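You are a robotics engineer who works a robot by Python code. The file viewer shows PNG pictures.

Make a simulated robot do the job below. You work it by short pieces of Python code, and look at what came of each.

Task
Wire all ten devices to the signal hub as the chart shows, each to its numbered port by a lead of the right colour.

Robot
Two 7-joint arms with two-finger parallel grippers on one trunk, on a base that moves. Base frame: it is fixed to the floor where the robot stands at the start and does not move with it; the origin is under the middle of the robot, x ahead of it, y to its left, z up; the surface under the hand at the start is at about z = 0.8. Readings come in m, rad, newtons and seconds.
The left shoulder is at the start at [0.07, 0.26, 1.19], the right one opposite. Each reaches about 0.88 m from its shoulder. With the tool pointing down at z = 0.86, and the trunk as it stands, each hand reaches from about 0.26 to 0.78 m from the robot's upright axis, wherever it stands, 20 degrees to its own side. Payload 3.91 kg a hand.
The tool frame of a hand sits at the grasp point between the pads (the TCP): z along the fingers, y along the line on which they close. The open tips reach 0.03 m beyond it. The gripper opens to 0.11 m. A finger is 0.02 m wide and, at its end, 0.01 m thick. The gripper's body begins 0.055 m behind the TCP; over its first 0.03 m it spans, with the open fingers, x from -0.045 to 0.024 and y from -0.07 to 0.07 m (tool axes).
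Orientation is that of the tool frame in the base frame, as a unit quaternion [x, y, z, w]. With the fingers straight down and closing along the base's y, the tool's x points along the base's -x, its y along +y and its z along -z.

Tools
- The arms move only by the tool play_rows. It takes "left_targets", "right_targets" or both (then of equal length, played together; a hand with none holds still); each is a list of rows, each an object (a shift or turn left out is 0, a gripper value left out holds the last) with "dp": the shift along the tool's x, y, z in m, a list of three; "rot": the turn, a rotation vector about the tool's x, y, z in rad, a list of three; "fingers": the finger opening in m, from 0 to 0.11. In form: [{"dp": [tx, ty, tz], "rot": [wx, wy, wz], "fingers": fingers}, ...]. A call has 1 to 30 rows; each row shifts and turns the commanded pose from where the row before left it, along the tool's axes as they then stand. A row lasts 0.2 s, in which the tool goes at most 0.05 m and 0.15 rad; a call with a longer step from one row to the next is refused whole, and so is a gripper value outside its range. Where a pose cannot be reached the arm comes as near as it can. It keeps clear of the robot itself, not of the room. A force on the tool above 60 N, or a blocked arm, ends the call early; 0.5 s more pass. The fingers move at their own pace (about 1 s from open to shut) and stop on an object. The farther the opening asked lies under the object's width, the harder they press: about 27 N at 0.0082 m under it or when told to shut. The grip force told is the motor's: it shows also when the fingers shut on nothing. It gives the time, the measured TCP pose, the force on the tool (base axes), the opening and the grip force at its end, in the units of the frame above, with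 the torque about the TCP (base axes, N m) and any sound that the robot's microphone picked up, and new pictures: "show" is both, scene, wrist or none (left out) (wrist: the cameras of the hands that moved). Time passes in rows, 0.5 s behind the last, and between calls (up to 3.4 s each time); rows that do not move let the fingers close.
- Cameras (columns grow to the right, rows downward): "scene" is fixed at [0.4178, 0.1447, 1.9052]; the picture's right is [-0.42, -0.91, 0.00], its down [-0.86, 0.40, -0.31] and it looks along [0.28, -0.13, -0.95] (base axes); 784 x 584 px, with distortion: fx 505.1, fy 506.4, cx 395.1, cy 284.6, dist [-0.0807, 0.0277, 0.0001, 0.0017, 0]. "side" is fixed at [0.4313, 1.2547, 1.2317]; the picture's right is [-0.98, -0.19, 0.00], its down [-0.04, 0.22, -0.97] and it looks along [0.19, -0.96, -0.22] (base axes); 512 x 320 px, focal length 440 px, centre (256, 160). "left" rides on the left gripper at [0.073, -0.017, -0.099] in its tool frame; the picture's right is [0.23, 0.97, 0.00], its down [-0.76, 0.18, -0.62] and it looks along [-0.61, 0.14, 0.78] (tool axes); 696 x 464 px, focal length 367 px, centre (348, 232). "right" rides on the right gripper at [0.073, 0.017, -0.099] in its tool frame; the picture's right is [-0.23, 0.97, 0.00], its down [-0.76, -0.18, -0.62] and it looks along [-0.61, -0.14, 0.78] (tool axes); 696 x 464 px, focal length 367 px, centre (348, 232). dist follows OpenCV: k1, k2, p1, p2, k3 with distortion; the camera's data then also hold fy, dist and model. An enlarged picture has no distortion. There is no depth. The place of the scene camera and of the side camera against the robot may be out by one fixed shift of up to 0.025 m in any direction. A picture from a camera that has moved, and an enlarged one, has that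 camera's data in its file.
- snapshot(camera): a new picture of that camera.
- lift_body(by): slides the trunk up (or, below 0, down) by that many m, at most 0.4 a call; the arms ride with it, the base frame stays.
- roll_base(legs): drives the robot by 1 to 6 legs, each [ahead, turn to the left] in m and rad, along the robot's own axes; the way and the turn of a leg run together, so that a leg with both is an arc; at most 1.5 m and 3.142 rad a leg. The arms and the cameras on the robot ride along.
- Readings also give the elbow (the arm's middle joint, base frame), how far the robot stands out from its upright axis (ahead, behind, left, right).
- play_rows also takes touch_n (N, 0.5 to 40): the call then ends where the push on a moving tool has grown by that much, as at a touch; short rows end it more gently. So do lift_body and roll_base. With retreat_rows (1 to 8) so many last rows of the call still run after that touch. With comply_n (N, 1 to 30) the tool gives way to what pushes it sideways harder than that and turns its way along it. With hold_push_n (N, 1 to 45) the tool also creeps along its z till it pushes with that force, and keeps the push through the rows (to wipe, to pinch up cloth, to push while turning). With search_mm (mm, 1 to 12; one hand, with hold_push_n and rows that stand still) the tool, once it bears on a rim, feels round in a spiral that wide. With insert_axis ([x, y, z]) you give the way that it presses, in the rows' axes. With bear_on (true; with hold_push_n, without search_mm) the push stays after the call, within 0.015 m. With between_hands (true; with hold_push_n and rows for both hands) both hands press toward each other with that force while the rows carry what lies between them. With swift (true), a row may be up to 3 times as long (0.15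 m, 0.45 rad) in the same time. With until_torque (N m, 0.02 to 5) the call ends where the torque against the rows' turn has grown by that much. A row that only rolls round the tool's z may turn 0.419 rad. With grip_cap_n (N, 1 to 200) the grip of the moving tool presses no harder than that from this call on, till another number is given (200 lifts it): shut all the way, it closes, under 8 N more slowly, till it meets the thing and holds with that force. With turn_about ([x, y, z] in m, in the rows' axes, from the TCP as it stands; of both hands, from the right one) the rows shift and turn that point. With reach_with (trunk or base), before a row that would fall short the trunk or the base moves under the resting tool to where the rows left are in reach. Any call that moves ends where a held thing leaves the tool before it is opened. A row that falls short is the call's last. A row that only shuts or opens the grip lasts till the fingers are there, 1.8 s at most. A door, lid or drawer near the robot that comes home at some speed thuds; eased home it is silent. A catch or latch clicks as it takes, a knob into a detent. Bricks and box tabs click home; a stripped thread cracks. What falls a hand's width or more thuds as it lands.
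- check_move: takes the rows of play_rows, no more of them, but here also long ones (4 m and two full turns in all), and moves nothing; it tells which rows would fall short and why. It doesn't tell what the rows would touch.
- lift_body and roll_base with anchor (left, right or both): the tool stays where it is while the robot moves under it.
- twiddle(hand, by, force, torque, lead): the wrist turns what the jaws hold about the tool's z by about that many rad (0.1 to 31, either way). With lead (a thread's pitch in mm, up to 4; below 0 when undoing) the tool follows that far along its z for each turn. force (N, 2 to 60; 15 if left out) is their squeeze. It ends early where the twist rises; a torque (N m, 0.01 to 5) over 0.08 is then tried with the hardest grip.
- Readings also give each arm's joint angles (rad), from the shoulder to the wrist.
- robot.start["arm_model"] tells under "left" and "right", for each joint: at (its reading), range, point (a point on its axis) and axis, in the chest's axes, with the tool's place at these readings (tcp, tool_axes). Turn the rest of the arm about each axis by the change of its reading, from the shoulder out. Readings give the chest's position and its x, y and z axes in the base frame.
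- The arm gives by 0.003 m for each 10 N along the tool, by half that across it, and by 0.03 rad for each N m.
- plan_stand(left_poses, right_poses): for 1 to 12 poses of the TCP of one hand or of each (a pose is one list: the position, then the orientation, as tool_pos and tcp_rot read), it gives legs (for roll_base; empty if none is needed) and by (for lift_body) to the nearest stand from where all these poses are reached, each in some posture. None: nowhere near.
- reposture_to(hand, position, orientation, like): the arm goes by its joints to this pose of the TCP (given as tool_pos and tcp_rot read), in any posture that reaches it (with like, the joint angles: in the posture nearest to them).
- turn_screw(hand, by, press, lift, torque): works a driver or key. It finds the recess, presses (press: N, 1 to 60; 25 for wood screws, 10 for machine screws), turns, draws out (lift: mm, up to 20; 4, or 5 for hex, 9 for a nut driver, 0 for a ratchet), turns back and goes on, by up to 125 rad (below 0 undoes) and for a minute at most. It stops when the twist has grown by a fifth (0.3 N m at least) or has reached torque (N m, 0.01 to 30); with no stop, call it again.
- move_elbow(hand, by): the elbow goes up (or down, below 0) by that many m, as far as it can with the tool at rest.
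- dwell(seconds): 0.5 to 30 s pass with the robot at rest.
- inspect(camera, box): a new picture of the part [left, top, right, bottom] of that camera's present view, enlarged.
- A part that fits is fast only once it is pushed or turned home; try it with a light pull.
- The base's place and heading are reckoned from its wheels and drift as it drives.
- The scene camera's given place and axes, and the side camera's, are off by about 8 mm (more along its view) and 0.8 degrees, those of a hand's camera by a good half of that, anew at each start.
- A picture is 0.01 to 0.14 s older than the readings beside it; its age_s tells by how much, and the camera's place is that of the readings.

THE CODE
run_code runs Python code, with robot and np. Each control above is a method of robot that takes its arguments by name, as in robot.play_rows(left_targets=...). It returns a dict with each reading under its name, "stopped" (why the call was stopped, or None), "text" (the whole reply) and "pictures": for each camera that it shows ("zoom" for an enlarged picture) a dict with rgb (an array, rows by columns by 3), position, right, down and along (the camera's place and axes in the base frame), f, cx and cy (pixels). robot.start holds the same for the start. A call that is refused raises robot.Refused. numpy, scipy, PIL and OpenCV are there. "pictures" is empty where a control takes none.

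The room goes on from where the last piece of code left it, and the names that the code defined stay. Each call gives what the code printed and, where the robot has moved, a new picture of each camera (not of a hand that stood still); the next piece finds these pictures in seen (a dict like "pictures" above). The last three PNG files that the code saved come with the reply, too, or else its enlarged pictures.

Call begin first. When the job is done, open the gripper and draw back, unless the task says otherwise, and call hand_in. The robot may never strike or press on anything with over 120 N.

Request:
begin()

```text
The code runs in /workdir/runs/start0.
time: 0.0
left_tool_pos: [0.3677, 0.1168, 1.0758]
left_tcp_rot: [0.0, 1.0, 0.001, -0.001]
left_force: [-0.3, -1.2, 0.5]
left_torque: [0.0, 0.0, 0.04]
left_finger_gap: 0.11
left_finger_force: 0.2
left_joint angles: [2.019, 0.339, -1.501, 2.313, -1.433, 0.457, -2.691]
left_elbow: [0.4004, 0.3579, 1.3504]
right_tool_pos: [0.4223, -0.3342, 1.0608]
right_tcp_rot: [0.001, 1.0, 0.0, 0.001]
right_force: [0.4, -0.8, -0.1]
right_torque: [-0.01, 0.01, 0.0]
right_finger_gap: 0.11
right_finger_force: 0.0
right_joint angles: [2.197, 0.887, -1.927, 2.204, -1.459, 0.394, 2.84]
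right_elbow: [0.289, -0.5353, 1.3339]
trunk travel left (down, up): [-0.7, 0.24]
robot x, y, heading: [0.0009, 0.0013, -0.0]
stands out: [0.48, 0.284, 0.425, 0.61]
chest position: [-0.0004, -0.0009, 1.1904]
chest axes: [[1.0, 0.0, -0.0002], [0.0, 1.0, 0.0001], [0.0002, -0.0001, 1.0]]
at 0 s; pictures: scene, right, left, side
```

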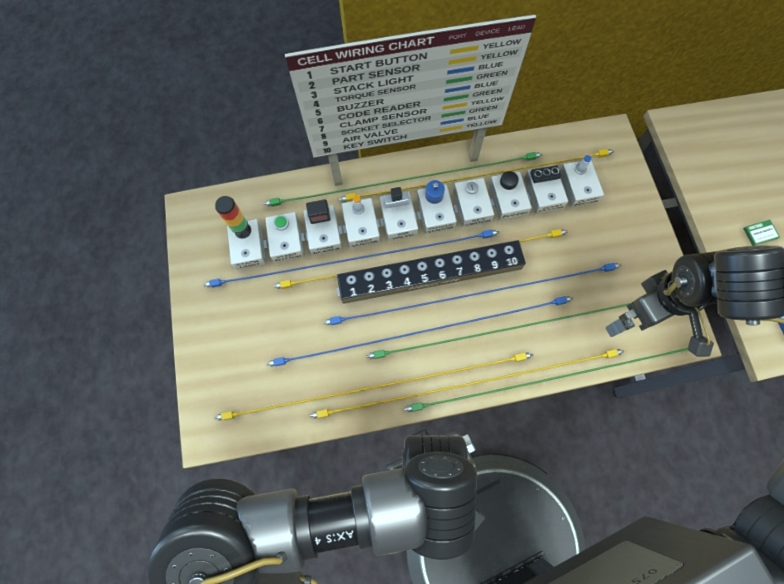

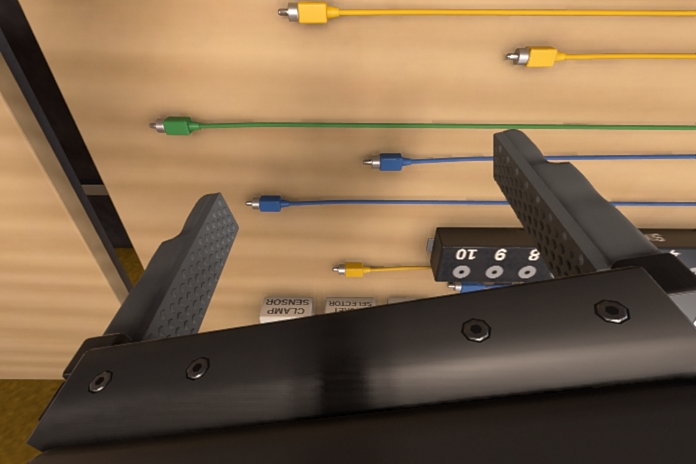

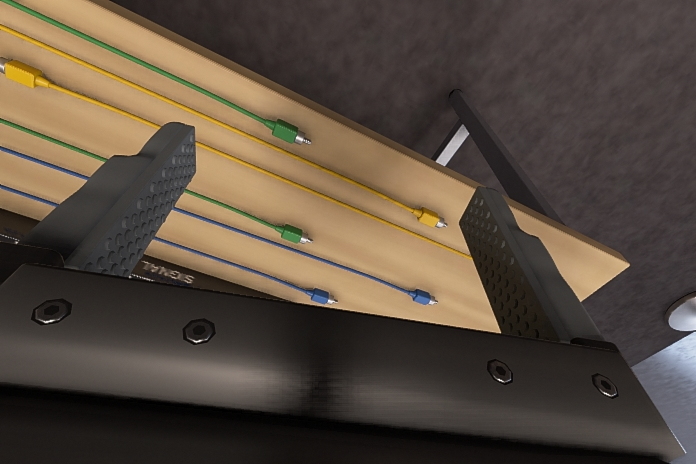

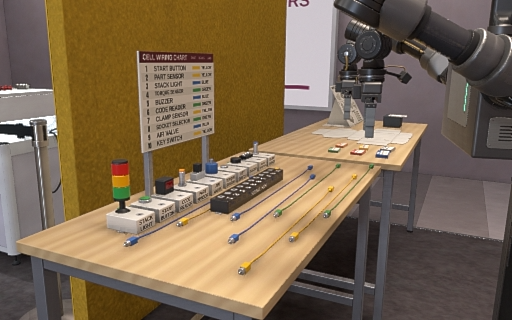

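```python
from PIL import Image
import cv2, json
print(robot.start.keys())
for k,v in robot.start['pictures'].items():
    print(k,{kk:(vv if kk!='rgb' else vv.shape) for kk,vv in v.items()})
print(robot.start['arm_model'])
def save(p,name): Image.fromarray(p['rgb']).save(name)
r=robot.inspect(camera='scene',box=[280,10,545,165]); save(r['pictures']['zoom'],'a.png')
r=robot.inspect(camera='scene',box=[200,160,420,310]); save(r['pictures']['zoom'],'b.png')
r=robot.inspect(camera='scene',box=[400,135,620,285]); save(r['pictures']['zoom'],'c.png')
print(r['text'])
print({kk:(vv if kk!='rgb' else vv.shape) for kk,vv in r['pictures']['zoom'].items()})
```

```text
dict_keys(['stopped', 'text', 'time', 'left_tool_pos', 'left_tcp_rot', 'left_force', 'left_torque', 'left_finger_gap', 'left_finger_force', 'left_joint angles', 'left_elbow', 'right_tool_pos', 'right_tcp_rot', 'right_force', 'right_torque', 'right_finger_gap', 'right_finger_force', 'right_joint angles', 'right_elbow', 'trunk travel left (down, up)', 'robot x, y, heading', 'stands out', 'chest position', 'chest axes', 'pictures', 'arm_model'])
scene {'position': array([0.4178, 0.1447, 1.9052]), 'right': array([-0.4217, -0.9067,  0.    ]), 'down': array([-0.8621,  0.4009, -0.31  ]), 'along': array([ 0.2811, -0.1307, -0.9507]), 'f': 505.1, 'cx': 395.1, 'cy': 284.6, 'fy': 506.4, 'dist': array([-0.0807,  0.0277,  0.0001,  0.0017,  0.    ]), 'model': 'radial', 'age_s': 0.052, 'rgb': (584, 784, 3)}
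right {'position': array([ 0.3477, -0.3186,  1.1604]), 'right': array([ 0.2273,  0.9739, -0.0011]), 'down': array([ 0.7623, -0.1772,  0.6225]), 'along': array([ 0.606 , -0.1424, -0.7826]), 'f': 367.3, 'cx': 348.0, 'cy': 232.0, 'age_s': 0.025, 'rgb': (464, 696, 3)}
left {'position': array([0.2962, 0.0993, 1.1761]), 'right': array([-0.2245,  0.9744,  0.0032]), 'down': array([0.7631, 0.1737, 0.6225]), 'along': array([ 0.6061,  0.1423, -0.7826]), 'f': 367.3, 'cx': 348.0, 'cy': 232.0, 'age_s': 0.022, 'rgb': (464, 696, 3)}
side {'position': array([0.4313, 1.2547, 1.2317]), 'right': array([-0.9809, -0.1947,  0.    ]), 'down': array([-0.0434,  0.2184, -0.9749]), 'along': array([ 0.1898, -0.9562, -0.2227]), 'f': 439.6, 'cx': 256.0, 'cy': 160.0, 'age_s': 0.031, 'rgb': (320, 512, 3)}
{'left': {'at': [2.01882, 0.33894, -1.50186, 2.31221, -1.43222, 0.45693, -2.69217], 'range': [[-1.15192, 2.96706], [-0.40143, 2.56563], [-2.56563, 2.56563], [0.03491, 2.51327], [-1.46608, 1.46608], [-2.00713, 2.00713], [-3.00197, 3.00197]], 'point': [[0.0698, 0.1879, 0.0001], [0.0698, 0.2603, 0.0001], [0.1663, 0.298, 0.0464], [0.3998, 0.3569, 0.1611], [0.3377, 0.1317, 0.1459], [0.3685, 0.1169, 0.0763], [0.3684, 0.1169, 0.0213]], 'axis': [[0.0, -1.0, 0.0001], [-0.4333, 0.0001, 0.9012], [-0.85, -0.3325, -0.4086], [0.4529, -0.0651, -0.8892], [-0.8086, 0.3901, -0.4404], [0.4345, 0.9007, 0.0001], [0.0007, -0.0005, 1.0]], 'slides': [False, False, False, False, False, False, False], 'tcp': [0.3683, 0.117, -0.1137], 'tool_axes': [[-1.0, 0.0, 0.0007], [0.0, 1.0, 0.0005], [-0.0007, 0.0005, -1.0]]}, 'right': {'at': [2.19789, 0.8868, -1.92615, 2.20383, -1.45997, 0.39479, 2.83983], 'range': [[-1.15192, 2.96706], [-0.40143, 2.56563], [-2.56563, 2.56563], [0.03491, 2.51327], [-1.46608, 1.46608], [-2.00713, 2.00713],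 [-3.00197, 3.00197]], 'point': [[0.0698, -0.1877, 0.0001], [0.0698, -0.26, 0.0001], [0.1279, -0.348, 0.0422], [0.288, -0.5349, 0.145], [0.3934, -0.3262, 0.1331], [0.4218, -0.3351, 0.0615], [0.4218, -0.3351, 0.0065]], 'axis': [[0.0, -1.0, 0.0001], [0.5869, -0.0001, -0.8097], [0.5116, -0.775, 0.3709], [-0.332, 0.2199, 0.9173], [0.8813, -0.2744, 0.3847], [0.2975, 0.9547, -0.0006], [-0.0001, -0.0006, -1.0]], 'slides': [False, False, False, False, False, False, False], 'tcp': [0.4218, -0.3352, -0.1285], 'tool_axes': [[-1.0, 0.0004, 0.0001], [0.0004, 1.0, -0.0006], [-0.0001, -0.0006, -1.0]]}}
3.49 times; it has an f, cx and cy of its own
{'position': array([0.4178, 0.1447, 1.9052]), 'right': array([-0.4217, -0.9067,  0.    ]), 'down': array([-0.8621,  0.4009, -0.31  ]), 'along': array([ 0.2811, -0.1307, -0.9507]), 'f': 1764.8, 'cx': -17.0, 'cy': 557.6, 'age_s': 0.052, 'rgb': (585, 784, 3)}
at 0 s; pictures: a.png, b.png, c.png
```

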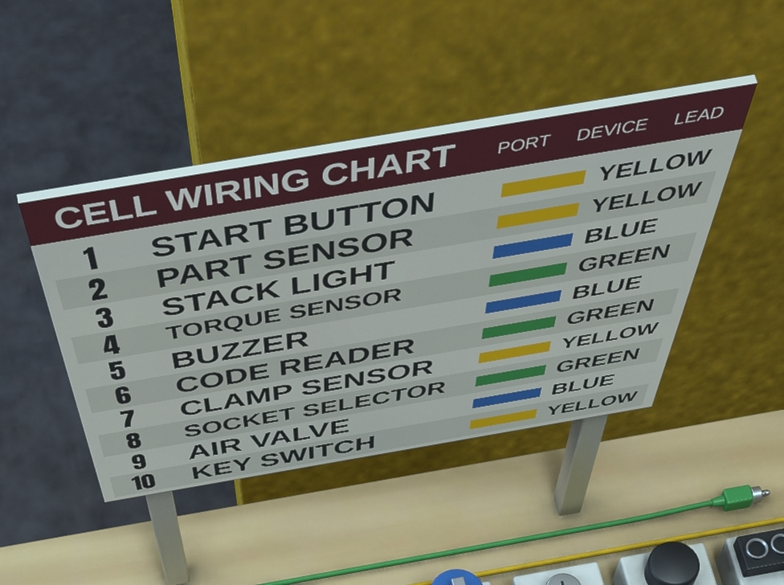

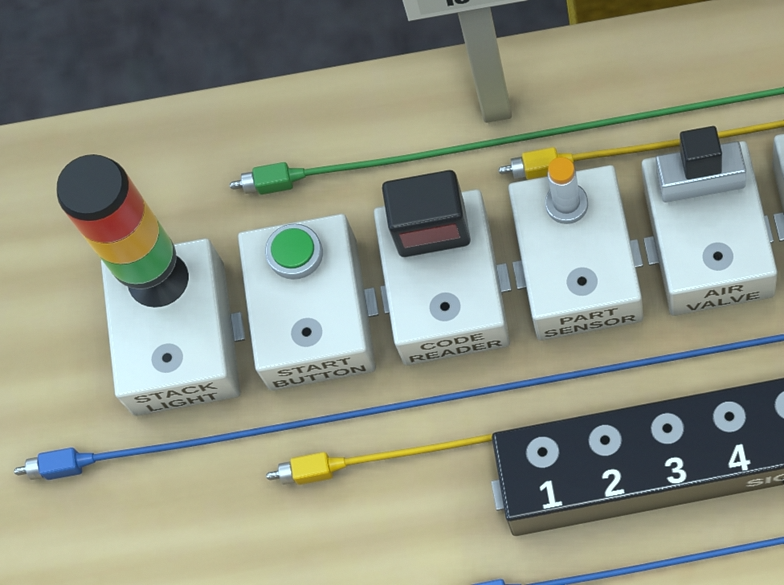

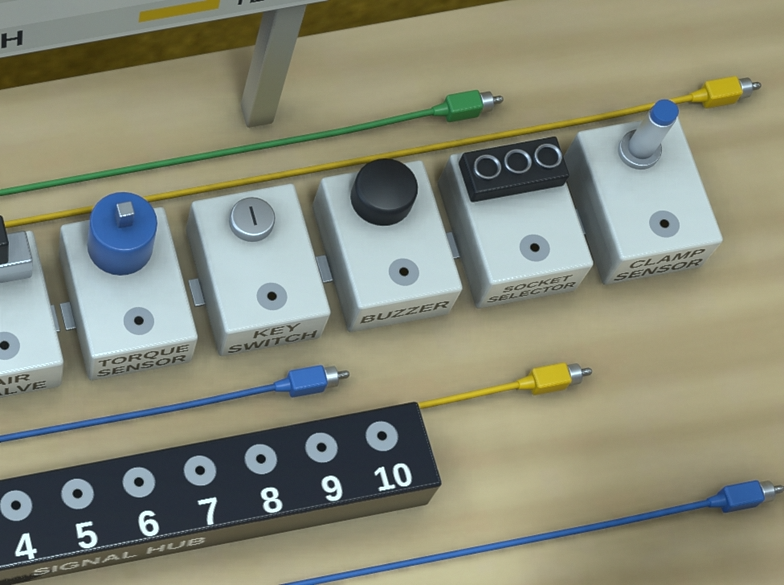

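```python
import time
from scipy.spatial.transform import Rotation as Rot
np.set_printoptions(precision=4,suppress=True,linewidth=160)
def ray(p,u,v):
    fy=p.get('fy',p['f'])
    if 'dist' in p and p.get('dist') is not None:
        K=np.array([[p['f'],0,p['cx']],[0,fy,p['cy']],[0,0,1]])
        x,y=cv2.undistortPoints(np.array([[[u,v]]],float),K,np.array(p['dist'],float)).ravel()
    else:
        x,y=(u-p['cx'])/p['f'],(v-p['cy'])/fy
    d=x*np.array(p['right'])+y*np.array(p['down'])+np.array(p['along'])
    return np.array(p['position']),d/np.linalg.norm(d)
def unproj(p,u,v,z):
    o,d=ray(p,u,v); return o+d*(z-o[2])/d[2]
def proj(p,X):
    d=np.array(X,float)-p['position']; c=np.array([d@p['right'],d@p['down'],d@p['along']])
    x,y=c[0]/c[2],c[1]/c[2]
    if 'dist' in p and p.get('dist') is not None:
        k1,k2,p1,p2,k3=p['dist']; r2=x*x+y*y; s=1+k1*r2+k2*r2*r2+k3*r2**3
        x,y=x*s+2*p1*x*y+p2*(r2+2*x*x), y*s+p1*(r2+2*y*y)+2*p2*x*y
    return np.array([p['cx']+p['f']*x,p['cy']+p.get('fy',p['f'])*y])
def tri(obs):
    A=np.zeros((3,3));b=np.zeros(3);rs=[ray(*o) for o in obs]
    for o,d in rs:
        M=np.eye(3)-np.outer(d,d);A+=M;b+=M@o
    X=np.linalg.solve(A,b)
    return X,[np.linalg.norm(np.cross(X-o,d)) for o,d in rs]
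S0=robot.start['pictures']['scene']
plugs={'G_back':((273,202),(532,156)),'Y_back':((349,199),(603,153)),'B_mid':((213,284),(488,234)),'Y_mid':((285,285),(557,233)),
'B1':((334,321),(610,267)),'B2':((277,362),(562,300)),'G1':((377,354),(650,300)),'Y1':((226,416),(521,357)),'Y2':((320,414),(613,353)),'G2':((414,408),(700,348))}
for k,(a,b) in plugs.items():
    A=unproj(S0,*a,0.807);B=unproj(S0,*b,0.807);print(k,A,B,np.linalg.norm(A-B),np.degrees(np.arctan2(*(A-B)[1::-1])))
for u,v in [(351.5,279.5),(509,250)]: print(unproj(S0,u,v,0.835))
for u,v in [(245.5,253),(588,191)]: print(unproj(S0,u,v,0.84))
for u,v in [(165,194),(184,467),(627,115),(716,367)]: print('table',unproj(S0,u,v,0.8))
r=robot.inspect(camera='right',box=[240,0,400,107]); save(r['pictures']['zoom'],'a.png')
r=robot.inspect(camera='side',box=[90,140,300,280]); save(r['pictures']['zoom'],'b.png')
r=robot.inspect(camera='left',box=[230,90,350,170]); save(r['pictures']['zoom'],'c.png')
```

```text
G_back [1.0593 0.1745 0.807 ] [ 0.9055 -0.4623  0.807 ] 0.6550998393343275 76.42113072408387
Y_back [0.9876 0.0033 0.807 ] [ 0.8383 -0.6338  0.807 ] 0.654362633387754 76.81216819476117
B_mid [0.9217 0.3755 0.807 ] [ 0.7638 -0.259   0.807 ] 0.6538335042979875 76.02572485501966
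Y_mid [0.8483 0.2235 0.807 ] [ 0.6969 -0.4106  0.807 ] 0.6519331326088921 76.5665453276203
B1 [0.7227 0.1538 0.807 ] [ 0.5696 -0.4808  0.807 ] 0.6528093563682459 76.43542876829655
B2 [0.6903 0.3038 0.807 ] [ 0.5486 -0.3358  0.807 ] 0.655085666176941 77.50657207758024
G1 [0.6145 0.0971 0.807 ] [ 0.4612 -0.5228  0.807 ] 0.6385227038552113 76.11287459997052
Y1 [0.6279 0.4462 0.807 ] [ 0.4746 -0.1866  0.807 ] 0.651035152927509 76.38659359030362
Y2 [0.5482 0.2603 0.807 ] [ 0.3941 -0.3775  0.807 ] 0.6561141408093758 76.4158178768098
G2 [0.4758 0.0735 0.807 ] [ 0.3173 -0.5652  0.807 ] 0.6581137643019214 76.06533507525582
[0.7862 0.081  0.835 ]
[ 0.6997 -0.2736  0.835 ]
[0.9456 0.2763 0.84  ]
[ 0.7514 -0.519   0.84  ]
table [1.2024 0.4142 0.8   ]
table [0.5669 0.5662 0.8   ]
table [ 0.9134 -0.7628  0.8   ]
table [ 0.2648 -0.5783  0.8   ]
at 0 s; pictures: a.png, b.png, c.png
```

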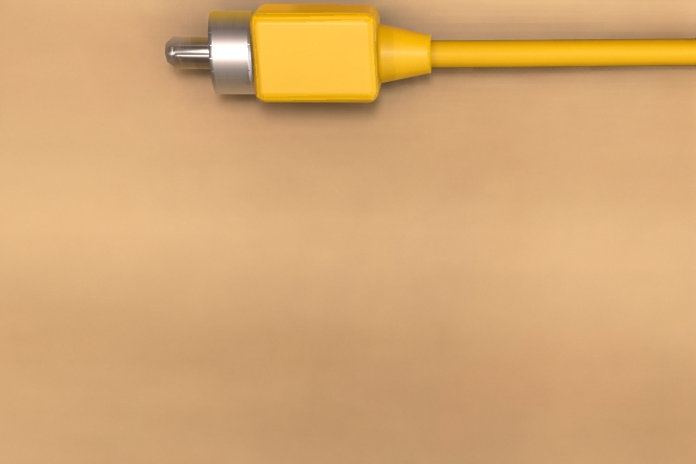

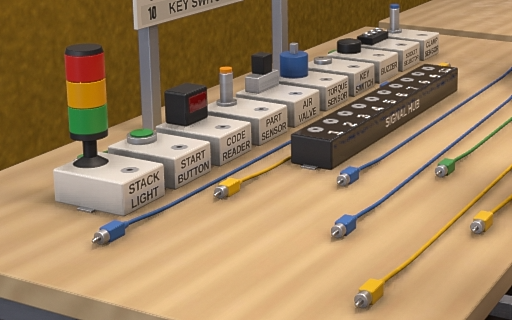

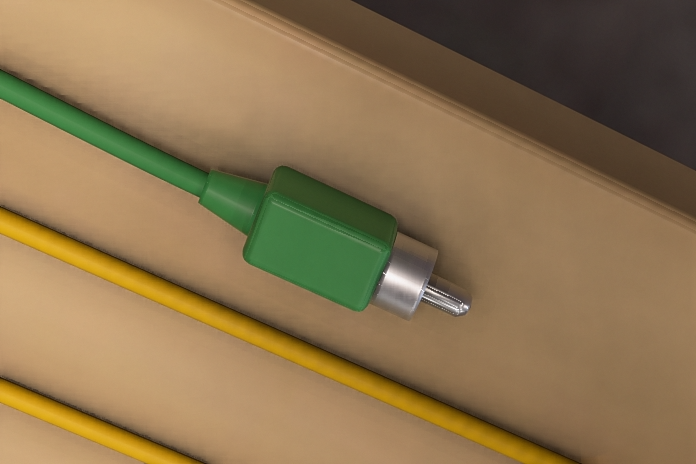

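```python
r=robot.inspect(camera='side',box=[240,110,512,320]); save(r['pictures']['zoom'],'a.png')
r=robot.inspect(camera='side',box=[300,0,512,150]); save(r['pictures']['zoom'],'b.png')
r=robot.inspect(camera='scene',box=[380,230,784,584]); save(r['pictures']['zoom'],'c.png')
for uv in [(500,455),(583,530),(420,560)]: print(unproj(S0,*uv,0.3))
Sd=robot.start['pictures']['side']
print('chart corners')
for s,d in [((286,54),(137,51)),((535,16),(214,53)),((315,157),(143,153)),((501,125),(214,133)),((337,184),(149,197))]:
    print(tri([(S0,*s),(Sd,*d)]))
print('stack top',tri([(S0,225,203),(Sd,120,160)]))
```

```text
[ 0.2646 -0.1357  0.3   ]
[-0.0305 -0.2576  0.3   ]
[0.1042 0.2119 0.3   ]
chart corners
(array([1.0255, 0.0492, 1.2611]), [np.float64(0.008612494474696), np.float64(0.008612494474696336)])
(array([ 0.9205, -0.3525,  1.2618]), [np.float64(0.013314742159641988), np.float64(0.013314742159641716)])
(array([1.025 , 0.0483, 0.96  ]), [np.float64(0.006943703539523976), np.float64(0.006943703539524069)])
(array([ 0.925 , -0.3552,  0.9594]), [np.float64(0.009591221118920709), np.float64(0.009591221118920456)])
(array([1.0299, 0.0129, 0.809 ]), [np.float64(0.006228790870295329), np.float64(0.0062287908702951715)])
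stack top (array([0.9869, 0.2576, 0.9871]), [np.float64(0.006963730167953013), np.float64(0.006963730167952919)])
at 0 s; pictures: a.png, b.png, c.png
```

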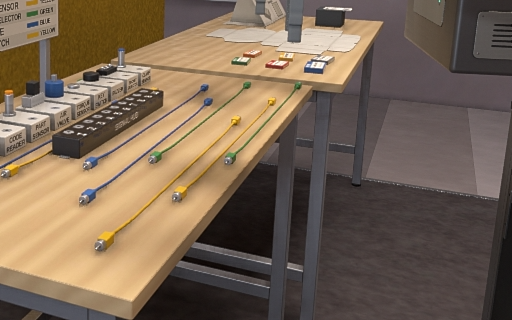

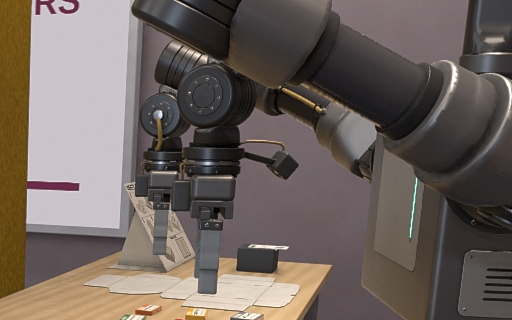

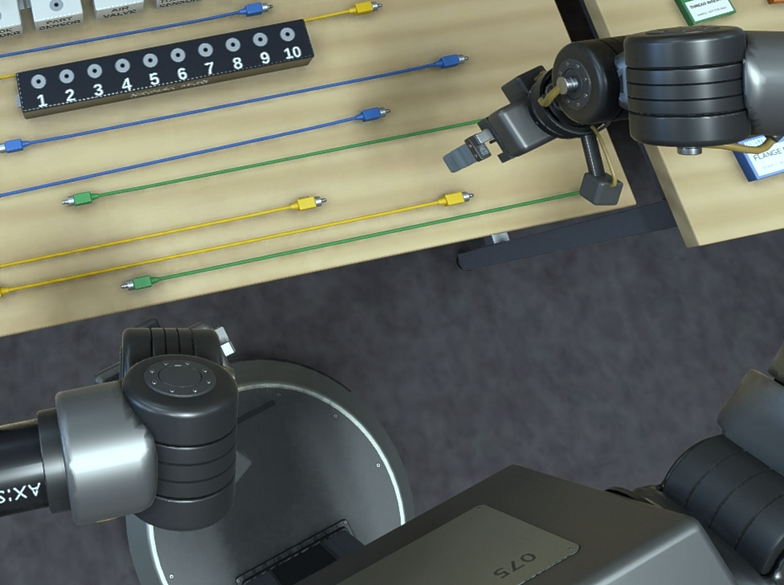

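```python
AM=robot.start['arm_model']
def rodr(k,t):
    K=np.array([[0,-k[2],k[1]],[k[2],0,-k[0]],[-k[1],k[0],0]]);return np.eye(3)+np.sin(t)*K+(1-np.cos(t))*K@K
MOD={}
for h in AM:
    m=AM[h];ax=np.array(m['axis']);ax/=np.linalg.norm(ax,axis=1)[:,None]
    MOD[h]=dict(at=np.array(m['at']),rng=np.array(m['range']),pt=np.array(m['point']),ax=ax,tcp=np.array(m['tcp']),R=Rot.from_matrix(np.array(m['tool_axes']).T).as_matrix())
def fk(h,q,full=False):
    m=MOD[h];R=np.eye(3);t=np.zeros(3);P=[];A=[]
    for i in range(7):
        P.append(R@m['pt'][i]+t);A.append(R@m['ax'][i])
        Ri=rodr(m['ax'][i],q[i]-m['at'][i]);t=R@(m['pt'][i]-Ri@m['pt'][i])+t;R=R@Ri
    p=R@m['tcp']+t;Rt=R@m['R']
    return (p,Rt,np.array(P),np.array(A)) if full else (p,Rt)
def ik(h,p,R,q0,it=60,null=0.0,qref=None):
    m=MOD[h];q=np.array(q0,float);lo,hi=m['rng'][:,0]+0.02,m['rng'][:,1]-0.02
    for k in range(it):
        pp,RR,P,A=fk(h,q,True)
        e=np.r_[p-pp,0.3*Rot.from_matrix(R@RR.T).as_rotvec()]
        if np.linalg.norm(e)<2e-4 and (null==0 or k>it-15):break
        J=np.vstack([np.cross(A,pp-P).T,0.3*A.T])
        free=np.ones(7)
        for _ in range(3):
            Jf=J*free;Ji=Jf.T@np.linalg.inv(Jf@Jf.T+1e-4*np.eye(6));dq=Ji@e
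            if null and k<it-15:
                s=(q-(lo+hi)/2)/((hi-lo)/2);g=-s**7
                dq=dq+null*((np.eye(7)-Ji@Jf)@(g*free))
            bad=((q<=lo+1e-6)&(dq<0))|((q>=hi-1e-6)&(dq>0))
            if not (bad&(free>0)).any():break
            free[bad]=0
        n=np.abs(dq).max()
        if n>0.4:dq*=0.4/n
        q=np.clip(q+dq,lo,hi)
    pp,RR=fk(h,q);err=np.linalg.norm(np.r_[p-pp,0.3*Rot.from_matrix(R@RR.T).as_rotvec()])
    return q,err
def margin(h,q):
    r=MOD[h]['rng'];return np.minimum(q-r[:,0],r[:,1]-q).min()
R0=np.array([[-1,0,0],[0,1,0],[0,0,-1.]])
def Rz(d):return Rot.from_euler('z',d,degrees=True).as_matrix()
def Ry(d):return Rot.from_euler('y',d,degrees=True).as_matrix()
def Rx(d):return Rot.from_euler('x',d,degrees=True).as_matrix()
def ori(yaw,pitch): # pitch>0: fingers lean away from the camera side (camera low); <0 camera high
    return Rz(yaw)@Ry(-pitch)@R0
rs=np.random.RandomState(0)
def iksols(h,p,R,n=10):
    out=[];r=MOD[h]['rng']
    for i in range(n):
        q0=MOD[h]['at'].copy() if i==0 else r[:,0]+(r[:,1]-r[:,0])*(0.15+0.7*rs.rand(7))
        q,e=ik(h,p,R,q0,it=60,null=0.3)
        if e<1e-3: out.append((margin(h,q),q))
    out.sort(key=lambda x:-x[0]);return out
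print(ori(0,35),ori(-90,-55))
t0=time.time()
for h in ['left','right']:
  sg=1 if h=='left' else -1
  for nm,p,R in [('ins',[0.6,0.2*sg,-0.32],ori(0,35)),('ins',[0.7,0.4*sg,-0.32],ori(0,35)),('ins',[0.6,-0.1*sg,-0.32],ori(0,35)),('pickout',[0.5,0.35*sg,-0.37],ori(-90*sg,-55)),('pickin',[0.5,0.0,-0.37],ori(90*sg,-55)),
     ('ins2',[0.6,0.2*sg,-0.32],ori(180,-45)),('pickout2',[0.5,0.35*sg,-0.37],ori(90*sg,45)),('pickin2',[0.5,0.0,-0.37],ori(-90*sg,45))]:
    s=iksols(h,np.array(p),R,10)
    print(h,nm,p,len(s))
    for m_,q in s[:2]: print('    ',round(m_,2),q.round(2),'elbow',fk(h,q,True)[2][3].round(2))
print(time.time()-t0)
```

```text
[[-0.8192  0.      0.5736]
 [ 0.      1.      0.    ]
 [-0.5736  0.     -0.8192]] [[-0.      1.     -0.    ]
 [ 0.5736  0.      0.8192]
 [ 0.8192  0.     -0.5736]]
left ins [0.6, 0.2, -0.32] 7
     0.34 [ 0.39  0.04 -0.2   1.89 -0.07 -1.67  0.27] elbow [ 0.24  0.27 -0.34]
     0.34 [ 0.39  0.   -0.12  1.89 -0.27 -1.67  0.38] elbow [ 0.24  0.26 -0.34]
left ins [0.7, 0.4, -0.32] 7
     0.57 [ 0.69  0.17  0.4   1.33 -0.89 -1.41  0.47] elbow [ 0.33  0.34 -0.27]
     0.56 [ 0.69  0.16  0.41  1.33 -0.85 -1.42  0.42] elbow [ 0.33  0.33 -0.27]
left ins [0.6, -0.1, -0.32] 3
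     0.16 [ 0.81 -0.24 -0.8   1.27 -0.74 -1.59  1.57] elbow [ 0.35  0.15 -0.23]
     0.16 [ 0.82 -0.24 -0.8   1.27 -0.77 -1.59  1.6 ] elbow [ 0.35  0.15 -0.23]
left pickout [0.5, 0.35, -0.37] 0
left pickin [0.5, 0.0, -0.37] 4
     0.86 [ 1.17  0.49 -1.69  1.64 -0.44  0.13 -2.14] elbow [ 0.39  0.41 -0.14]
     0.83 [ 1.12  0.5  -1.61  1.63 -0.51  0.12 -2.17] elbow [ 0.38  0.41 -0.15]
left ins2 [0.6, 0.2, -0.32] 6
     0.53 [ 0.4   0.15 -0.15  1.91 -0.92 -1.47 -2.02] elbow [ 0.25  0.31 -0.33]
     0.51 [ 0.41  0.15 -0.15  1.91 -0.96 -1.47 -1.99] elbow [ 0.25  0.31 -0.33]
left pickout2 [0.5, 0.35, -0.37] 3
     0.03 [ 1.64  0.14 -2.5   1.6  -1.43 -0.06 -1.69] elbow [0.45 0.3  0.  ]
     0.03 [ 1.64  0.14 -2.5   1.6  -1.43 -0.06 -1.69] elbow [0.45 0.3  0.  ]
left pickin2 [0.5, 0.0, -0.37] 5
     0.82 [ 1.22  0.44 -1.65  1.66 -0.65  0.02  1.07] elbow [ 0.4   0.39 -0.12]
     0.58 [ 1.05  0.43 -1.35  1.63 -0.88 -0.06  0.95] elbow [ 0.38  0.39 -0.17]
right ins [0.6, -0.2, -0.32] 5
     0.33 [ 0.39 -0.04 -0.03  1.88 -0.48 -1.68  0.5 ] elbow [ 0.24 -0.24 -0.34]
     0.33 [ 0.4  -0.06  0.    1.88 -0.57 -1.68  0.55] elbow [ 0.25 -0.24 -0.34]
right ins [0.7, -0.4, -0.32] 6
     0.59 [ 1.31  0.82 -1.45  1.33 -0.87 -0.41  1.9 ] elbow [ 0.34 -0.51 -0.07]
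     0.57 [ 0.69  0.17  0.4   1.32 -0.9  -1.41  0.48] elbow [ 0.33 -0.34 -0.27]
right ins [0.6, 0.1, -0.32] 6
     0.19 [ 0.77 -0.21 -0.92  1.35 -0.11 -1.61  1.05] elbow [ 0.34 -0.16 -0.25]
     0.18 [ 0.77 -0.22 -0.88  1.34 -0.29 -1.61  1.19] elbow [ 0.34 -0.16 -0.25]
right pickout [0.5, -0.35, -0.37] 0
right pickin [0.5, 0.0, -0.37] 4
     0.84 [ 1.19  0.49 -1.73  1.64 -0.41  0.14 -2.12] elbow [ 0.39 -0.41 -0.13]
     0.83 [ 1.13  0.5  -1.62  1.63 -0.5   0.12 -2.17] elbow [ 0.38 -0.41 -0.15]
right ins2 [0.6, -0.2, -0.32] 7
     0.42 [ 1.39  0.58 -1.73  1.9  -1.05 -0.97 -0.46] elbow [ 0.4  -0.44 -0.06]
     0.41 [ 1.39  0.58 -1.72  1.9  -1.05 -0.97 -0.46] elbow [ 0.4  -0.44 -0.06]
right pickout2 [0.5, -0.35, -0.37] 0
right pickin2 [0.5, 0.0, -0.37] 5
     0.74 [ 1.16  0.44 -1.55  1.65 -0.72 -0.01  1.03] elbow [ 0.4  -0.39 -0.14]
     0.71 [ 1.14  0.44 -1.51  1.64 -0.75 -0.02  1.01] elbow [ 0.39 -0.39 -0.15]
6.992287635803223
at 0 s; pictures: none, as the robot has not moved
```

```python
def brodr(k,t):
    K=np.array([[0,-k[2],k[1]],[k[2],0,-k[0]],[-k[1],k[0],0]])
    return np.eye(3)+np.sin(t)[:,None,None]*K+(1-np.cos(t))[:,None,None]*(K@K)
def bfk(h,q):
    m=MOD[h];n=len(q);R=np.tile(np.eye(3),(n,1,1));t=np.zeros((n,3));P=[];A=[]
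    for i in range(7):
        P.append(R@m['pt'][i]+t);A.append(R@m['ax'][i])
        Ri=brodr(m['ax'][i],q[:,i]-m['at'][i]);t=np.einsum('nij,nj->ni',R,m['pt'][i]-Ri@m['pt'][i])+t;R=R@Ri
    return R@m['tcp']+t,R@m['R'],np.stack(P,1),np.stack(A,1)
def bik(h,p,R,q,it=40):
    m=MOD[h];lo,hi=m['rng'][:,0]+0.01,m['rng'][:,1]-0.01;q=q.copy()
    for k in range(it):
        pp,RR,P,A=bfk(h,q)
        e=np.c_[p-pp,0.3*Rot.from_matrix(R@RR.transpose(0,2,1)).as_rotvec()]
        J=np.concatenate([np.cross(A,pp[:,None]-P),0.3*A],2).transpose(0,2,1)
        free=np.ones((len(q),7))
        for _ in range(2):
            Jf=J*free[:,None,:]
            dq=np.einsum('nji,nj->ni',Jf,np.linalg.solve(Jf@Jf.transpose(0,2,1)+2e-4*np.eye(6),e[...,None])[...,0])
            free[((q<=lo+1e-6)&(dq<0))|((q>=hi-1e-6)&(dq>0))]=0
        dq*=np.minimum(1,0.5/(np.abs(dq).max(1)+1e-9))[:,None]
        q=np.clip(q+dq,lo,hi)
    pp,RR,P,A=bfk(h,q)
    e=np.linalg.norm(np.c_[p-pp,0.3*Rot.from_matrix(R@RR.transpose(0,2,1)).as_rotvec()],axis=1)
    return q,e,P
def sols(h,p,R,n=150):
    r=MOD[h]['rng'];q0=r[:,0]+(r[:,1]-r[:,0])*rs.rand(n,7)
    q,e,P=bik(h,np.array(p,float),R,q0);ok=e<1e-3
    q=q[ok];P=P[ok];mg=np.minimum(q-r[:,0],r[:,1]-q).min(1)
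    return q,P,mg
def show(h,p,R,nm=''):
    q,P,mg=sols(h,p,R)
    if len(q)==0: print(nm,'none');return
    o=np.argsort(P[:,3,2]);idx=o[np.linspace(0,len(o)-1,5).astype(int)]
    print(nm,' | '.join('ez%.2f j5 %.1f j6 %.1f j7 %.1f m%.2f'%(P[i,3,2],*q[i,4:],mg[i]) for i in idx))
t0=time.time()
for yaw,pit in [(90,-55),(90,-25),(90,0),(90,35),(60,35),(30,35),(0,35),(-30,35),(-60,35),(45,-10),(135,-55),(180,-55),(225,-55)]:
    show('left',[0.58,0.1,-0.36],ori(yaw,pit),str((yaw,pit)))
print(time.time()-t0)
```

```text
(90, -55) ez-0.23 j5 -1.5 j6 -0.1 j7 -2.8 m0.01 | ez-0.20 j5 -1.2 j6 0.2 j7 -2.7 m0.23 | ez-0.10 j5 -0.5 j6 0.5 j7 -2.2 m0.78 | ez-0.04 j5 0.1 j6 0.5 j7 -1.9 m0.21 | ez-0.02 j5 0.4 j6 0.5 j7 -1.7 m0.01
(90, -25) ez-0.15 j5 -1.4 j6 -0.2 j7 -2.4 m0.02 | ez-0.06 j5 -1.0 j6 0.1 j7 -2.1 m0.49 | ez0.04 j5 1.1 j6 0.1 j7 -1.0 m0.01 | ez0.04 j5 -0.3 j6 0.3 j7 -1.7 m0.09 | ez0.05 j5 -0.2 j6 0.4 j7 -1.7 m0.01
(90, 0) ez-0.06 j5 -1.5 j6 -0.1 j7 -2.1 m0.01 | ez-0.04 j5 -1.3 j6 0.0 j7 -2.1 m0.14 | ez-0.00 j5 -1.1 j6 0.2 j7 -1.9 m0.33 | ez0.06 j5 -0.7 j6 0.4 j7 -1.7 m0.07 | ez0.07 j5 -0.6 j6 0.4 j7 -1.6 m0.01
(90, 35) none
(60, 35) ez-0.02 j5 -1.5 j6 -0.1 j7 -2.2 m0.01 | ez-0.00 j5 -1.4 j6 -0.0 j7 -2.2 m0.09 | ez0.00 j5 -1.3 j6 -0.0 j7 -2.2 m0.12 | ez0.01 j5 -1.3 j6 0.1 j7 -2.1 m0.09 | ez0.02 j5 -1.2 j6 0.1 j7 -2.1 m0.01
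(30, 35) ez-0.30 j5 -0.9 j6 -1.9 j7 1.9 m0.10 | ez-0.30 j5 -1.3 j6 -2.0 j7 2.1 m0.02 | ez-0.27 j5 0.4 j6 -1.9 j7 1.1 m0.15 | ez-0.01 j5 -1.4 j6 -0.5 j7 -2.6 m0.10 | ez0.06 j5 -1.0 j6 -0.2 j7 -2.3 m0.01
(0, 35) ez-0.33 j5 -0.4 j6 -1.6 j7 0.9 m0.40 | ez-0.32 j5 0.4 j6 -1.6 j7 0.4 m0.40 | ez-0.31 j5 0.9 j6 -1.6 j7 0.0 m0.38 | ez-0.09 j5 -1.3 j6 -0.8 j7 2.9 m0.09 | ez0.07 j5 -0.7 j6 -0.5 j7 -2.9 m0.01
(-30, 35) ez-0.34 j5 0.3 j6 -1.6 j7 -0.7 m0.13 | ez-0.33 j5 1.0 j6 -1.6 j7 -1.2 m0.17 | ez-0.32 j5 1.5 j6 -1.6 j7 -1.5 m0.02 | ez-0.16 j5 -1.1 j6 -0.8 j7 1.9 m0.40 | ez0.06 j5 -0.3 j6 -0.5 j7 2.5 m0.03
(-60, 35) ez-0.31 j5 0.9 j6 -1.9 j7 -1.8 m0.09 | ez-0.30 j5 0.5 j6 -1.8 j7 -1.5 m0.01 | ez-0.30 j5 1.5 j6 -2.0 j7 -2.1 m0.01 | ez-0.19 j5 -1.2 j6 -0.4 j7 1.2 m0.31 | ez0.04 j5 -0.1 j6 -0.1 j7 1.8 m0.04
(45, -10) ez-0.05 j5 -1.3 j6 0.1 j7 -3.0 m0.01 | ez-0.05 j5 -1.3 j6 0.1 j7 -3.0 m0.01 | ez-0.04 j5 -1.3 j6 0.2 j7 -3.0 m0.04 | ez0.03 j5 -0.8 j6 0.5 j7 -2.7 m0.27 | ez0.05 j5 -0.5 j6 0.6 j7 -2.5 m0.01
(135, -55) ez-0.35 j5 -1.3 j6 -0.9 j7 -2.6 m0.13 | ez-0.27 j5 -0.7 j6 -0.6 j7 -2.1 m0.72 | ez-0.16 j5 -0.2 j6 -0.5 j7 -1.8 m0.70 | ez-0.07 j5 0.1 j6 -0.5 j7 -1.6 m0.40 | ez-0.02 j5 0.4 j6 -0.5 j7 -1.4 m0.01
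(180, -55) ez-0.36 j5 1.0 j6 -1.0 j7 2.7 m0.29 | ez-0.34 j5 1.1 j6 -1.1 j7 3.0 m0.01 | ez-0.30 j5 1.1 j6 -1.3 j7 -2.9 m0.07 | ez-0.17 j5 -0.7 j6 -1.4 j7 -0.9 m0.62 | ez0.02 j5 -1.0 j6 -1.0 j7 0.5 m0.01
(225, -55) none
1.490006446838379
at 0 s; pictures: none, as the robot has not moved
```

```python
def best(h,p,R,n=40,seed=None):
    r=MOD[h]['rng']
    q0=np.array([1.6,0.6,-1.7,1.6,-0.8,0,-2.2])+rs.randn(n,7)*np.array([.5,.4,.5,.4,.4,.4,.3])
    q0=np.clip(q0,r[:,0]+.02,r[:,1]-.02)
    q,e,P=bik(h,np.array(p,float),R,q0,it=25);ok=(e<1e-3)&(q[:,6]<-0.5)
    if not ok.any():return -1,None
    q=q[ok];mg=np.minimum(q-r[:,0],r[:,1]-q).min(1);i=mg.argmax();return mg[i],q[i]
t0=time.time()
ys=np.arange(0.4,-0.41,-0.1)
for zr in [-0.33,-0.2]:
  for yaw,pit in [(15,35),(30,35),(45,35),(90,-55),(120,-55)]:
    print('z',zr,'yaw',yaw,pit,'   y=',ys.round(1))
    for x in [0.4,0.5,0.6,0.7]:
        print('  x',x,' '.join('%5.2f'%best('left',[x,y,zr-(0.04 if pit<0 else 0)],ori(yaw,pit))[0] for y in ys))
print(time.time()-t0)
```

```text
z -0.33 yaw 15 35    y= [ 0.4  0.3  0.2  0.1  0.  -0.1 -0.2 -0.3 -0.4]
  x 0.4 -1.00 -1.00  0.02  0.05 -1.00 -1.00 -1.00 -1.00 -1.00
  x 0.5 -1.00  0.12  0.24  0.23  0.12 -1.00 -1.00 -1.00 -1.00
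  x 0.6 -1.00 -1.00  0.11  0.24  0.19 -1.00 -1.00 -1.00 -1.00
  x 0.7 -1.00 -1.00 -1.00  0.03  0.04 -1.00 -1.00 -1.00 -1.00
z -0.33 yaw 30 35    y= [ 0.4  0.3  0.2  0.1  0.  -0.1 -0.2 -0.3 -0.4]
  x 0.4  0.06 -1.00  0.07  0.04 -1.00 -1.00 -1.00 -1.00 -1.00
  x 0.5  0.09  0.20  0.19  0.19  0.04 -1.00 -1.00 -1.00 -1.00
  x 0.6 -1.00  0.18  0.28  0.25  0.11 -1.00 -1.00 -1.00 -1.00
  x 0.7 -1.00  0.01  0.11  0.14 -1.00 -1.00 -1.00 -1.00 -1.00
z -0.33 yaw 45 35    y= [ 0.4  0.3  0.2  0.1  0.  -0.1 -0.2 -0.3 -0.4]
  x 0.4  0.02  0.03  0.12  0.04 -1.00 -1.00 -1.00 -1.00 -1.00
  x 0.5  0.19  0.16  0.17  0.15 -1.00 -1.00 -1.00 -1.00 -1.00
  x 0.6  0.18  0.26  0.23  0.20 -1.00 -1.00 -1.00 -1.00 -1.00
  x 0.7  0.04  0.16  0.22  0.12 -1.00 -1.00 -1.00 -1.00 -1.00
z -0.33 yaw 90 -55    y= [ 0.4  0.3  0.2  0.1  0.  -0.1 -0.2 -0.3 -0.4]
  x 0.4  0.37  0.52  0.55  0.51  0.56  0.70  0.47  0.19 -1.00
  x 0.5  0.43  0.57  0.68  0.79  0.85  0.66  0.40  0.09 -1.00
  x 0.6  0.45  0.58  0.67  0.76  0.73  0.50  0.21 -1.00 -1.00
  x 0.7 -1.00 -1.00  0.30  0.45  0.22 -1.00 -1.00 -1.00 -1.00
z -0.33 yaw 120 -55    y= [ 0.4  0.3  0.2  0.1  0.  -0.1 -0.2 -0.3 -0.4]
  x 0.4  0.62  0.42  0.32  0.29  0.37  0.52  0.44  0.17 -1.00
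  x 0.5  0.82  0.70  0.60  0.58  0.64  0.68  0.42  0.14 -1.00
  x 0.6  0.84  0.91  0.93  0.92  0.84  0.60  0.34 -1.00 -1.00
  x 0.7  0.63  0.88  0.95  0.86  0.66  0.42 -1.00 -1.00 -1.00
z -0.2 yaw 15 35    y= [ 0.4  0.3  0.2  0.1  0.  -0.1 -0.2 -0.3 -0.4]
  x 0.4 -1.00 -1.00 -1.00  0.04  0.03 -1.00 -1.00 -1.00 -1.00
  x 0.5 -1.00  0.15  0.20  0.32  0.16 -1.00 -1.00 -1.00 -1.00
  x 0.6 -1.00 -1.00  0.15  0.28  0.22 -1.00 -1.00 -1.00 -1.00
  x 0.7 -1.00 -1.00 -1.00  0.06  0.07 -1.00 -1.00 -1.00 -1.00
z -0.2 yaw 30 35    y= [ 0.4  0.3  0.2  0.1  0.  -0.1 -0.2 -0.3 -0.4]
  x 0.4 -1.00 -1.00 -1.00  0.13 -1.00 -1.00 -1.00 -1.00 -1.00
  x 0.5  0.18  0.20  0.23  0.25  0.08 -1.00 -1.00 -1.00 -1.00
  x 0.6 -1.00  0.20  0.26  0.28  0.11 -1.00 -1.00 -1.00 -1.00
  x 0.7 -1.00  0.01  0.11  0.16 -1.00 -1.00 -1.00 -1.00 -1.00
z -0.2 yaw 45 35    y= [ 0.4  0.3  0.2  0.1  0.  -0.1 -0.2 -0.3 -0.4]
  x 0.4 -1.00 -1.00  0.03  0.13 -1.00 -1.00 -1.00 -1.00 -1.00
  x 0.5  0.15  0.18  0.22  0.20  0.02 -1.00 -1.00 -1.00 -1.00
  x 0.6  0.21  0.20  0.21  0.21  0.01 -1.00 -1.00 -1.00 -1.00
  x 0.7  0.02  0.15  0.21  0.15 -1.00 -1.00 -1.00 -1.00 -1.00
z -0.2 yaw 90 -55    y= [ 0.4  0.3  0.2  0.1  0.  -0.1 -0.2 -0.3 -0.4]
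  x 0.4  0.46  0.45  0.31  0.26  0.32  0.47  0.46  0.20 -1.00
  x 0.5  0.47  0.69  0.67  0.63  0.67  0.70  0.44  0.16 -1.00
  x 0.6  0.42  0.62  0.80  0.86  0.82  0.59  0.32 -1.00 -1.00
  x 0.7 -1.00  0.43  0.65  0.73  0.57  0.32 -1.00 -1.00 -1.00
z -0.2 yaw 120 -55    y= [ 0.4  0.3  0.2  0.1  0.  -0.1 -0.2 -0.3 -0.4]
  x 0.4  0.42  0.18  0.05  0.02  0.10  0.29  0.34  0.10 -1.00
  x 0.5  0.68  0.49  0.37  0.34  0.42  0.58  0.41  0.14 -1.00
  x 0.6  0.90  0.84  0.73  0.71  0.78  0.64  0.38  0.08 -1.00
  x 0.7  0.82  0.90  0.94  0.95  0.75  0.51  0.21 -1.00 -1.00
12.962251424789429
at 0 s; pictures: none, as the robot has not moved
```

```python
def best2(h,p,R,n=30,j7=0):
    r=MOD[h]['rng']
    q0=np.array([1.3,0.6,-1.5,1.6,-0.8,-0.5,j7])+rs.randn(n,7)*np.array([.5,.4,.6,.4,.4,.5,.6])
    q0=np.clip(q0,r[:,0]+.02,r[:,1]-.02)
    q,e,P=bik(h,np.array(p,float),R,q0,it=25);ok=(e<1e-3)&(P[:,3,2]>-0.26)
    if not ok.any():return -1,None
    q=q[ok];mg=np.minimum(q-r[:,0],r[:,1]-q).min(1);i=mg.argmax();return mg[i],q[i]
t0=time.time()
ys=np.arange(0.6,-0.41,-0.1)
for zr in [-0.33]:
  for yaw,pit,j7 in [(180,-45,-.5),(160,-45,-.5),(-90,45,1),(-60,45,1.5),(-120,45,.5),(-90,0,1),(180,0,0)]:
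    print('z',zr,'yaw',yaw,pit,'   y=',ys.round(1))
    for x in [0.3,0.4,0.5,0.6,0.7,0.8]:
        print('  x',x,' '.join('%5.2f'%best2('left',[x,y,zr-(0.04 if pit>=0 else 0)],ori(yaw,pit),j7=j7)[0] for y in ys))
print(time.time()-t0)
```

```text
z -0.33 yaw 180 -45    y= [ 0.6  0.5  0.4  0.3  0.2  0.1  0.  -0.1 -0.2 -0.3 -0.4]
  x 0.3  0.43  0.15 -1.00 -1.00 -1.00 -1.00 -1.00 -1.00 -1.00 -1.00 -1.00
  x 0.4  0.55  0.29  0.10 -1.00  0.01  0.10 -1.00  0.01  0.06 -1.00 -1.00
  x 0.5  0.77  0.52  0.35  0.27  0.22  0.31  0.10 -1.00  0.06 -1.00 -1.00
  x 0.6  1.04  0.84  0.68  0.60  0.57  0.43  0.28  0.26  0.01 -1.00 -1.00
  x 0.7  0.94  0.93  0.92  0.83  0.73  0.64  0.45  0.18 -1.00 -1.00 -1.00
  x 0.8 -1.00  0.57  0.84  0.89  0.72  0.51  0.18 -1.00 -1.00 -1.00 -1.00
z -0.33 yaw 160 -45    y= [ 0.6  0.5  0.4  0.3  0.2  0.1  0.  -0.1 -0.2 -0.3 -0.4]
  x 0.3  0.60  0.28  0.03 -1.00 -1.00 -1.00  0.04  0.03  0.08 -1.00 -1.00
  x 0.4  0.71  0.42  0.20  0.05  0.01  0.08  0.26  0.26  0.17 -1.00 -1.00
  x 0.5  0.94  0.65  0.45  0.32  0.29  0.36  0.39  0.19  0.18 -1.00 -1.00
  x 0.6  1.01  0.96  0.77  0.66  0.63  0.68  0.60  0.39  0.12 -1.00 -1.00
  x 0.7  0.66  0.97  0.97  0.94  0.89  0.81  0.57  0.31 -1.00 -1.00 -1.00
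  x 0.8 -1.00 -1.00  0.68  0.86  0.78  0.59  0.32 -1.00 -1.00 -1.00 -1.00
z -0.33 yaw -90 45    y= [ 0.6  0.5  0.4  0.3  0.2  0.1  0.  -0.1 -0.2 -0.3 -0.4]
  x 0.3  0.33  0.62  0.54  0.33  0.19  0.17  0.25  0.43  0.37  0.12 -1.00
  x 0.4  0.32  0.58  0.71  0.59  0.48  0.46  0.53  0.65  0.39  0.11 -1.00
  x 0.5  0.14  0.52  0.66  0.73  0.81  0.79  0.82  0.60  0.34  0.01 -1.00
  x 0.6 -1.00  0.21  0.57  0.67  0.77  0.81  0.69  0.45  0.13 -1.00 -1.00
  x 0.7 -1.00 -1.00 -1.00 -1.00  0.42  0.49  0.29 -1.00 -1.00 -1.00 -1.00
  x 0.8 -1.00 -1.00 -1.00 -1.00 -1.00 -1.00 -1.00 -1.00 -1.00 -1.00 -1.00
z -0.33 yaw -60 45    y= [ 0.6  0.5  0.4  0.3  0.2  0.1  0.  -0.1 -0.2 -0.3 -0.4]
  x 0.3  0.88  0.63  0.36  0.16  0.04  0.03  0.14  0.34  0.28  0.05 -1.00
  x 0.4  0.90  0.83  0.56  0.37  0.27  0.26  0.36  0.54  0.35  0.10 -1.00
  x 0.5  0.76  0.91  0.84  0.66  0.58  0.57  0.65  0.61  0.35  0.06 -1.00
  x 0.6  0.15  0.79  0.87  0.93  0.92  0.87  0.78  0.54  0.26 -1.00 -1.00
  x 0.7 -1.00 -1.00  0.65  0.88  0.91  0.81  0.60  0.33 -1.00 -1.00 -1.00
  x 0.8 -1.00 -1.00 -1.00 -1.00 -1.00 -1.00 -1.00 -1.00 -1.00 -1.00 -1.00
z -0.33 yaw -120 45    y= [ 0.6  0.5  0.4  0.3  0.2  0.1  0.  -0.1 -0.2 -0.3 -0.4]
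  x 0.3  0.06  0.25  0.45  0.48  0.37  0.37  0.46  0.58  0.32  0.04 -1.00
  x 0.4 -1.00  0.22  0.37  0.56  0.63  0.68  0.69  0.55  0.28 -1.00 -1.00
  x 0.5 -1.00 -1.00  0.31  0.50  0.61  0.66  0.66  0.42  0.12 -1.00 -1.00
  x 0.6 -1.00 -1.00  0.01  0.11  0.36  0.50  0.37  0.08 -1.00 -1.00 -1.00
  x 0.7 -1.00 -1.00 -1.00 -1.00 -1.00 -1.00 -1.00 -1.00 -1.00 -1.00 -1.00
  x 0.8 -1.00 -1.00 -1.00 -1.00 -1.00 -1.00 -1.00 -1.00 -1.00 -1.00 -1.00
z -0.33 yaw -90 0    y= [ 0.6  0.5  0.4  0.3  0.2  0.1  0.  -0.1 -0.2 -0.3 -0.4]
  x 0.3  0.33  0.31  0.14  0.04  0.05  0.18  0.23  0.05 -1.00 -1.00 -1.00
  x 0.4  0.36  0.35  0.36  0.35  0.36  0.40  0.30  0.12 -1.00 -1.00 -1.00
  x 0.5  0.36  0.40  0.40  0.40  0.31  0.44  0.33  0.08 -1.00 -1.00 -1.00
  x 0.6  0.29  0.39  0.40  0.40  0.41  0.37  0.20 -1.00 -1.00 -1.00 -1.00
  x 0.7 -1.00 -1.00  0.05  0.27  0.07  0.05 -1.00 -1.00 -1.00 -1.00 -1.00
  x 0.8 -1.00 -1.00 -1.00 -1.00 -1.00 -1.00 -1.00 -1.00 -1.00 -1.00 -1.00
z -0.33 yaw 180 0    y= [ 0.6  0.5  0.4  0.3  0.2  0.1  0.  -0.1 -0.2 -0.3 -0.4]
  x 0.3  0.32  0.31  0.14  0.04  0.05  0.18  0.23  0.05 -1.00 -1.00 -1.00
  x 0.4  0.30  0.36  0.36  0.35  0.36  0.43  0.33  0.12 -1.00 -1.00 -1.00
  x 0.5  0.38  0.38  0.41  0.40  0.43  0.44  0.30  0.08 -1.00 -1.00 -1.00
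  x 0.6  0.14  0.36  0.40  0.37  0.41  0.41  0.20 -1.00 -1.00 -1.00 -1.00
  x 0.7 -1.00 -1.00 -1.00  0.05  0.01  0.14 -1.00 -1.00 -1.00 -1.00 -1.00
  x 0.8 -1.00 -1.00 -1.00 -1.00 -1.00 -1.00 -1.00 -1.00 -1.00 -1.00 -1.00
15.21402907371521
at 0 s; pictures: none, as the robot has not moved
```

```python
ST=dict(robot.start)
def upd(r):
    for k,v in r.items():
        if k not in('pictures','text'): ST[k]=v
    if r.get('stopped'): print('STOPPED:',r['stopped'])
    return r
def pose(h): return np.array(ST[h+'_tool_pos'],float),Rot.from_quat(ST[h+'_tcp_rot']).as_matrix()
def jq(h): return np.array(ST[h+'_joint angles'],float)
def mkrows(p0,R0_,way,step=0.04,astep=0.12,fingers=None):
    rows=[];p,R=p0,R0_
    for (p1,R1) in way:
        p1=np.array(p1,float);rv=Rot.from_matrix(R.T@R1).as_rotvec()
        n=max(1,int(np.ceil(max(np.linalg.norm(p1-p)/step,np.linalg.norm(rv)/astep))))
        d=(p1-p)/n;dR=Rot.from_rotvec(rv/n).as_matrix()
        for i in range(n):
            row={'dp':[float(x) for x in R.T@d],'rot':[float(x) for x in rv/n]}
            if fingers is not None: row['fingers']=float(fingers)
            rows.append(row);R=R@dR
        p,R=p1,R1
    return rows
r=upd(robot.roll_base(legs=[[0,np.radians(14.7)],[0.148,0],[0,np.radians(-28.3)]]))
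print(r['text'])
s=robot.snapshot(camera='left');print(s.keys(),s['text'])
```

```text
time: 3.8
left_tool_pos: [0.5321, 0.0652, 1.0755]
left_tcp_rot: [0.12, 0.993, 0.001, 0.0]
left_force: [-0.4, 0.2, -0.4]
left_torque: [0.02, 0.01, -0.01]
left_finger_gap: 0.11
left_finger_force: 0.1
left_joint angles: [2.019, 0.339, -1.501, 2.313, -1.433, 0.457, -2.691]
left_elbow: [0.6179, 0.2914, 1.352]
right_tool_pos: [0.4762, -0.3867, 1.0612]
right_tcp_rot: [0.12, 0.993, 0.0, 0.0]
right_force: [0.4, -0.1, 0.1]
right_torque: [-0.01, 0.04, 0.02]
right_finger_gap: 0.11
right_finger_force: 0.0
right_joint angles: [2.196, 0.887, -1.923, 2.204, -1.461, 0.394, 2.841]
right_elbow: [0.298, -0.5493, 1.3341]
trunk travel left (down, up): [-0.7, 0.24]
robot x, y, heading: [0.1456, 0.0388, -0.241]
stands out: [0.481, 0.284, 0.426, 0.609]
chest position: [0.1457, 0.0398, 1.189]
chest axes: [[0.9713, -0.2378, -0.0006], [0.2378, 0.9713, -0.0006], [0.0007, 0.0005, 1.0]]
dict_keys(['stopped', 'text', 'taken', 'pictures']) taken
at 4 s; pictures: scene, right, left, side
```

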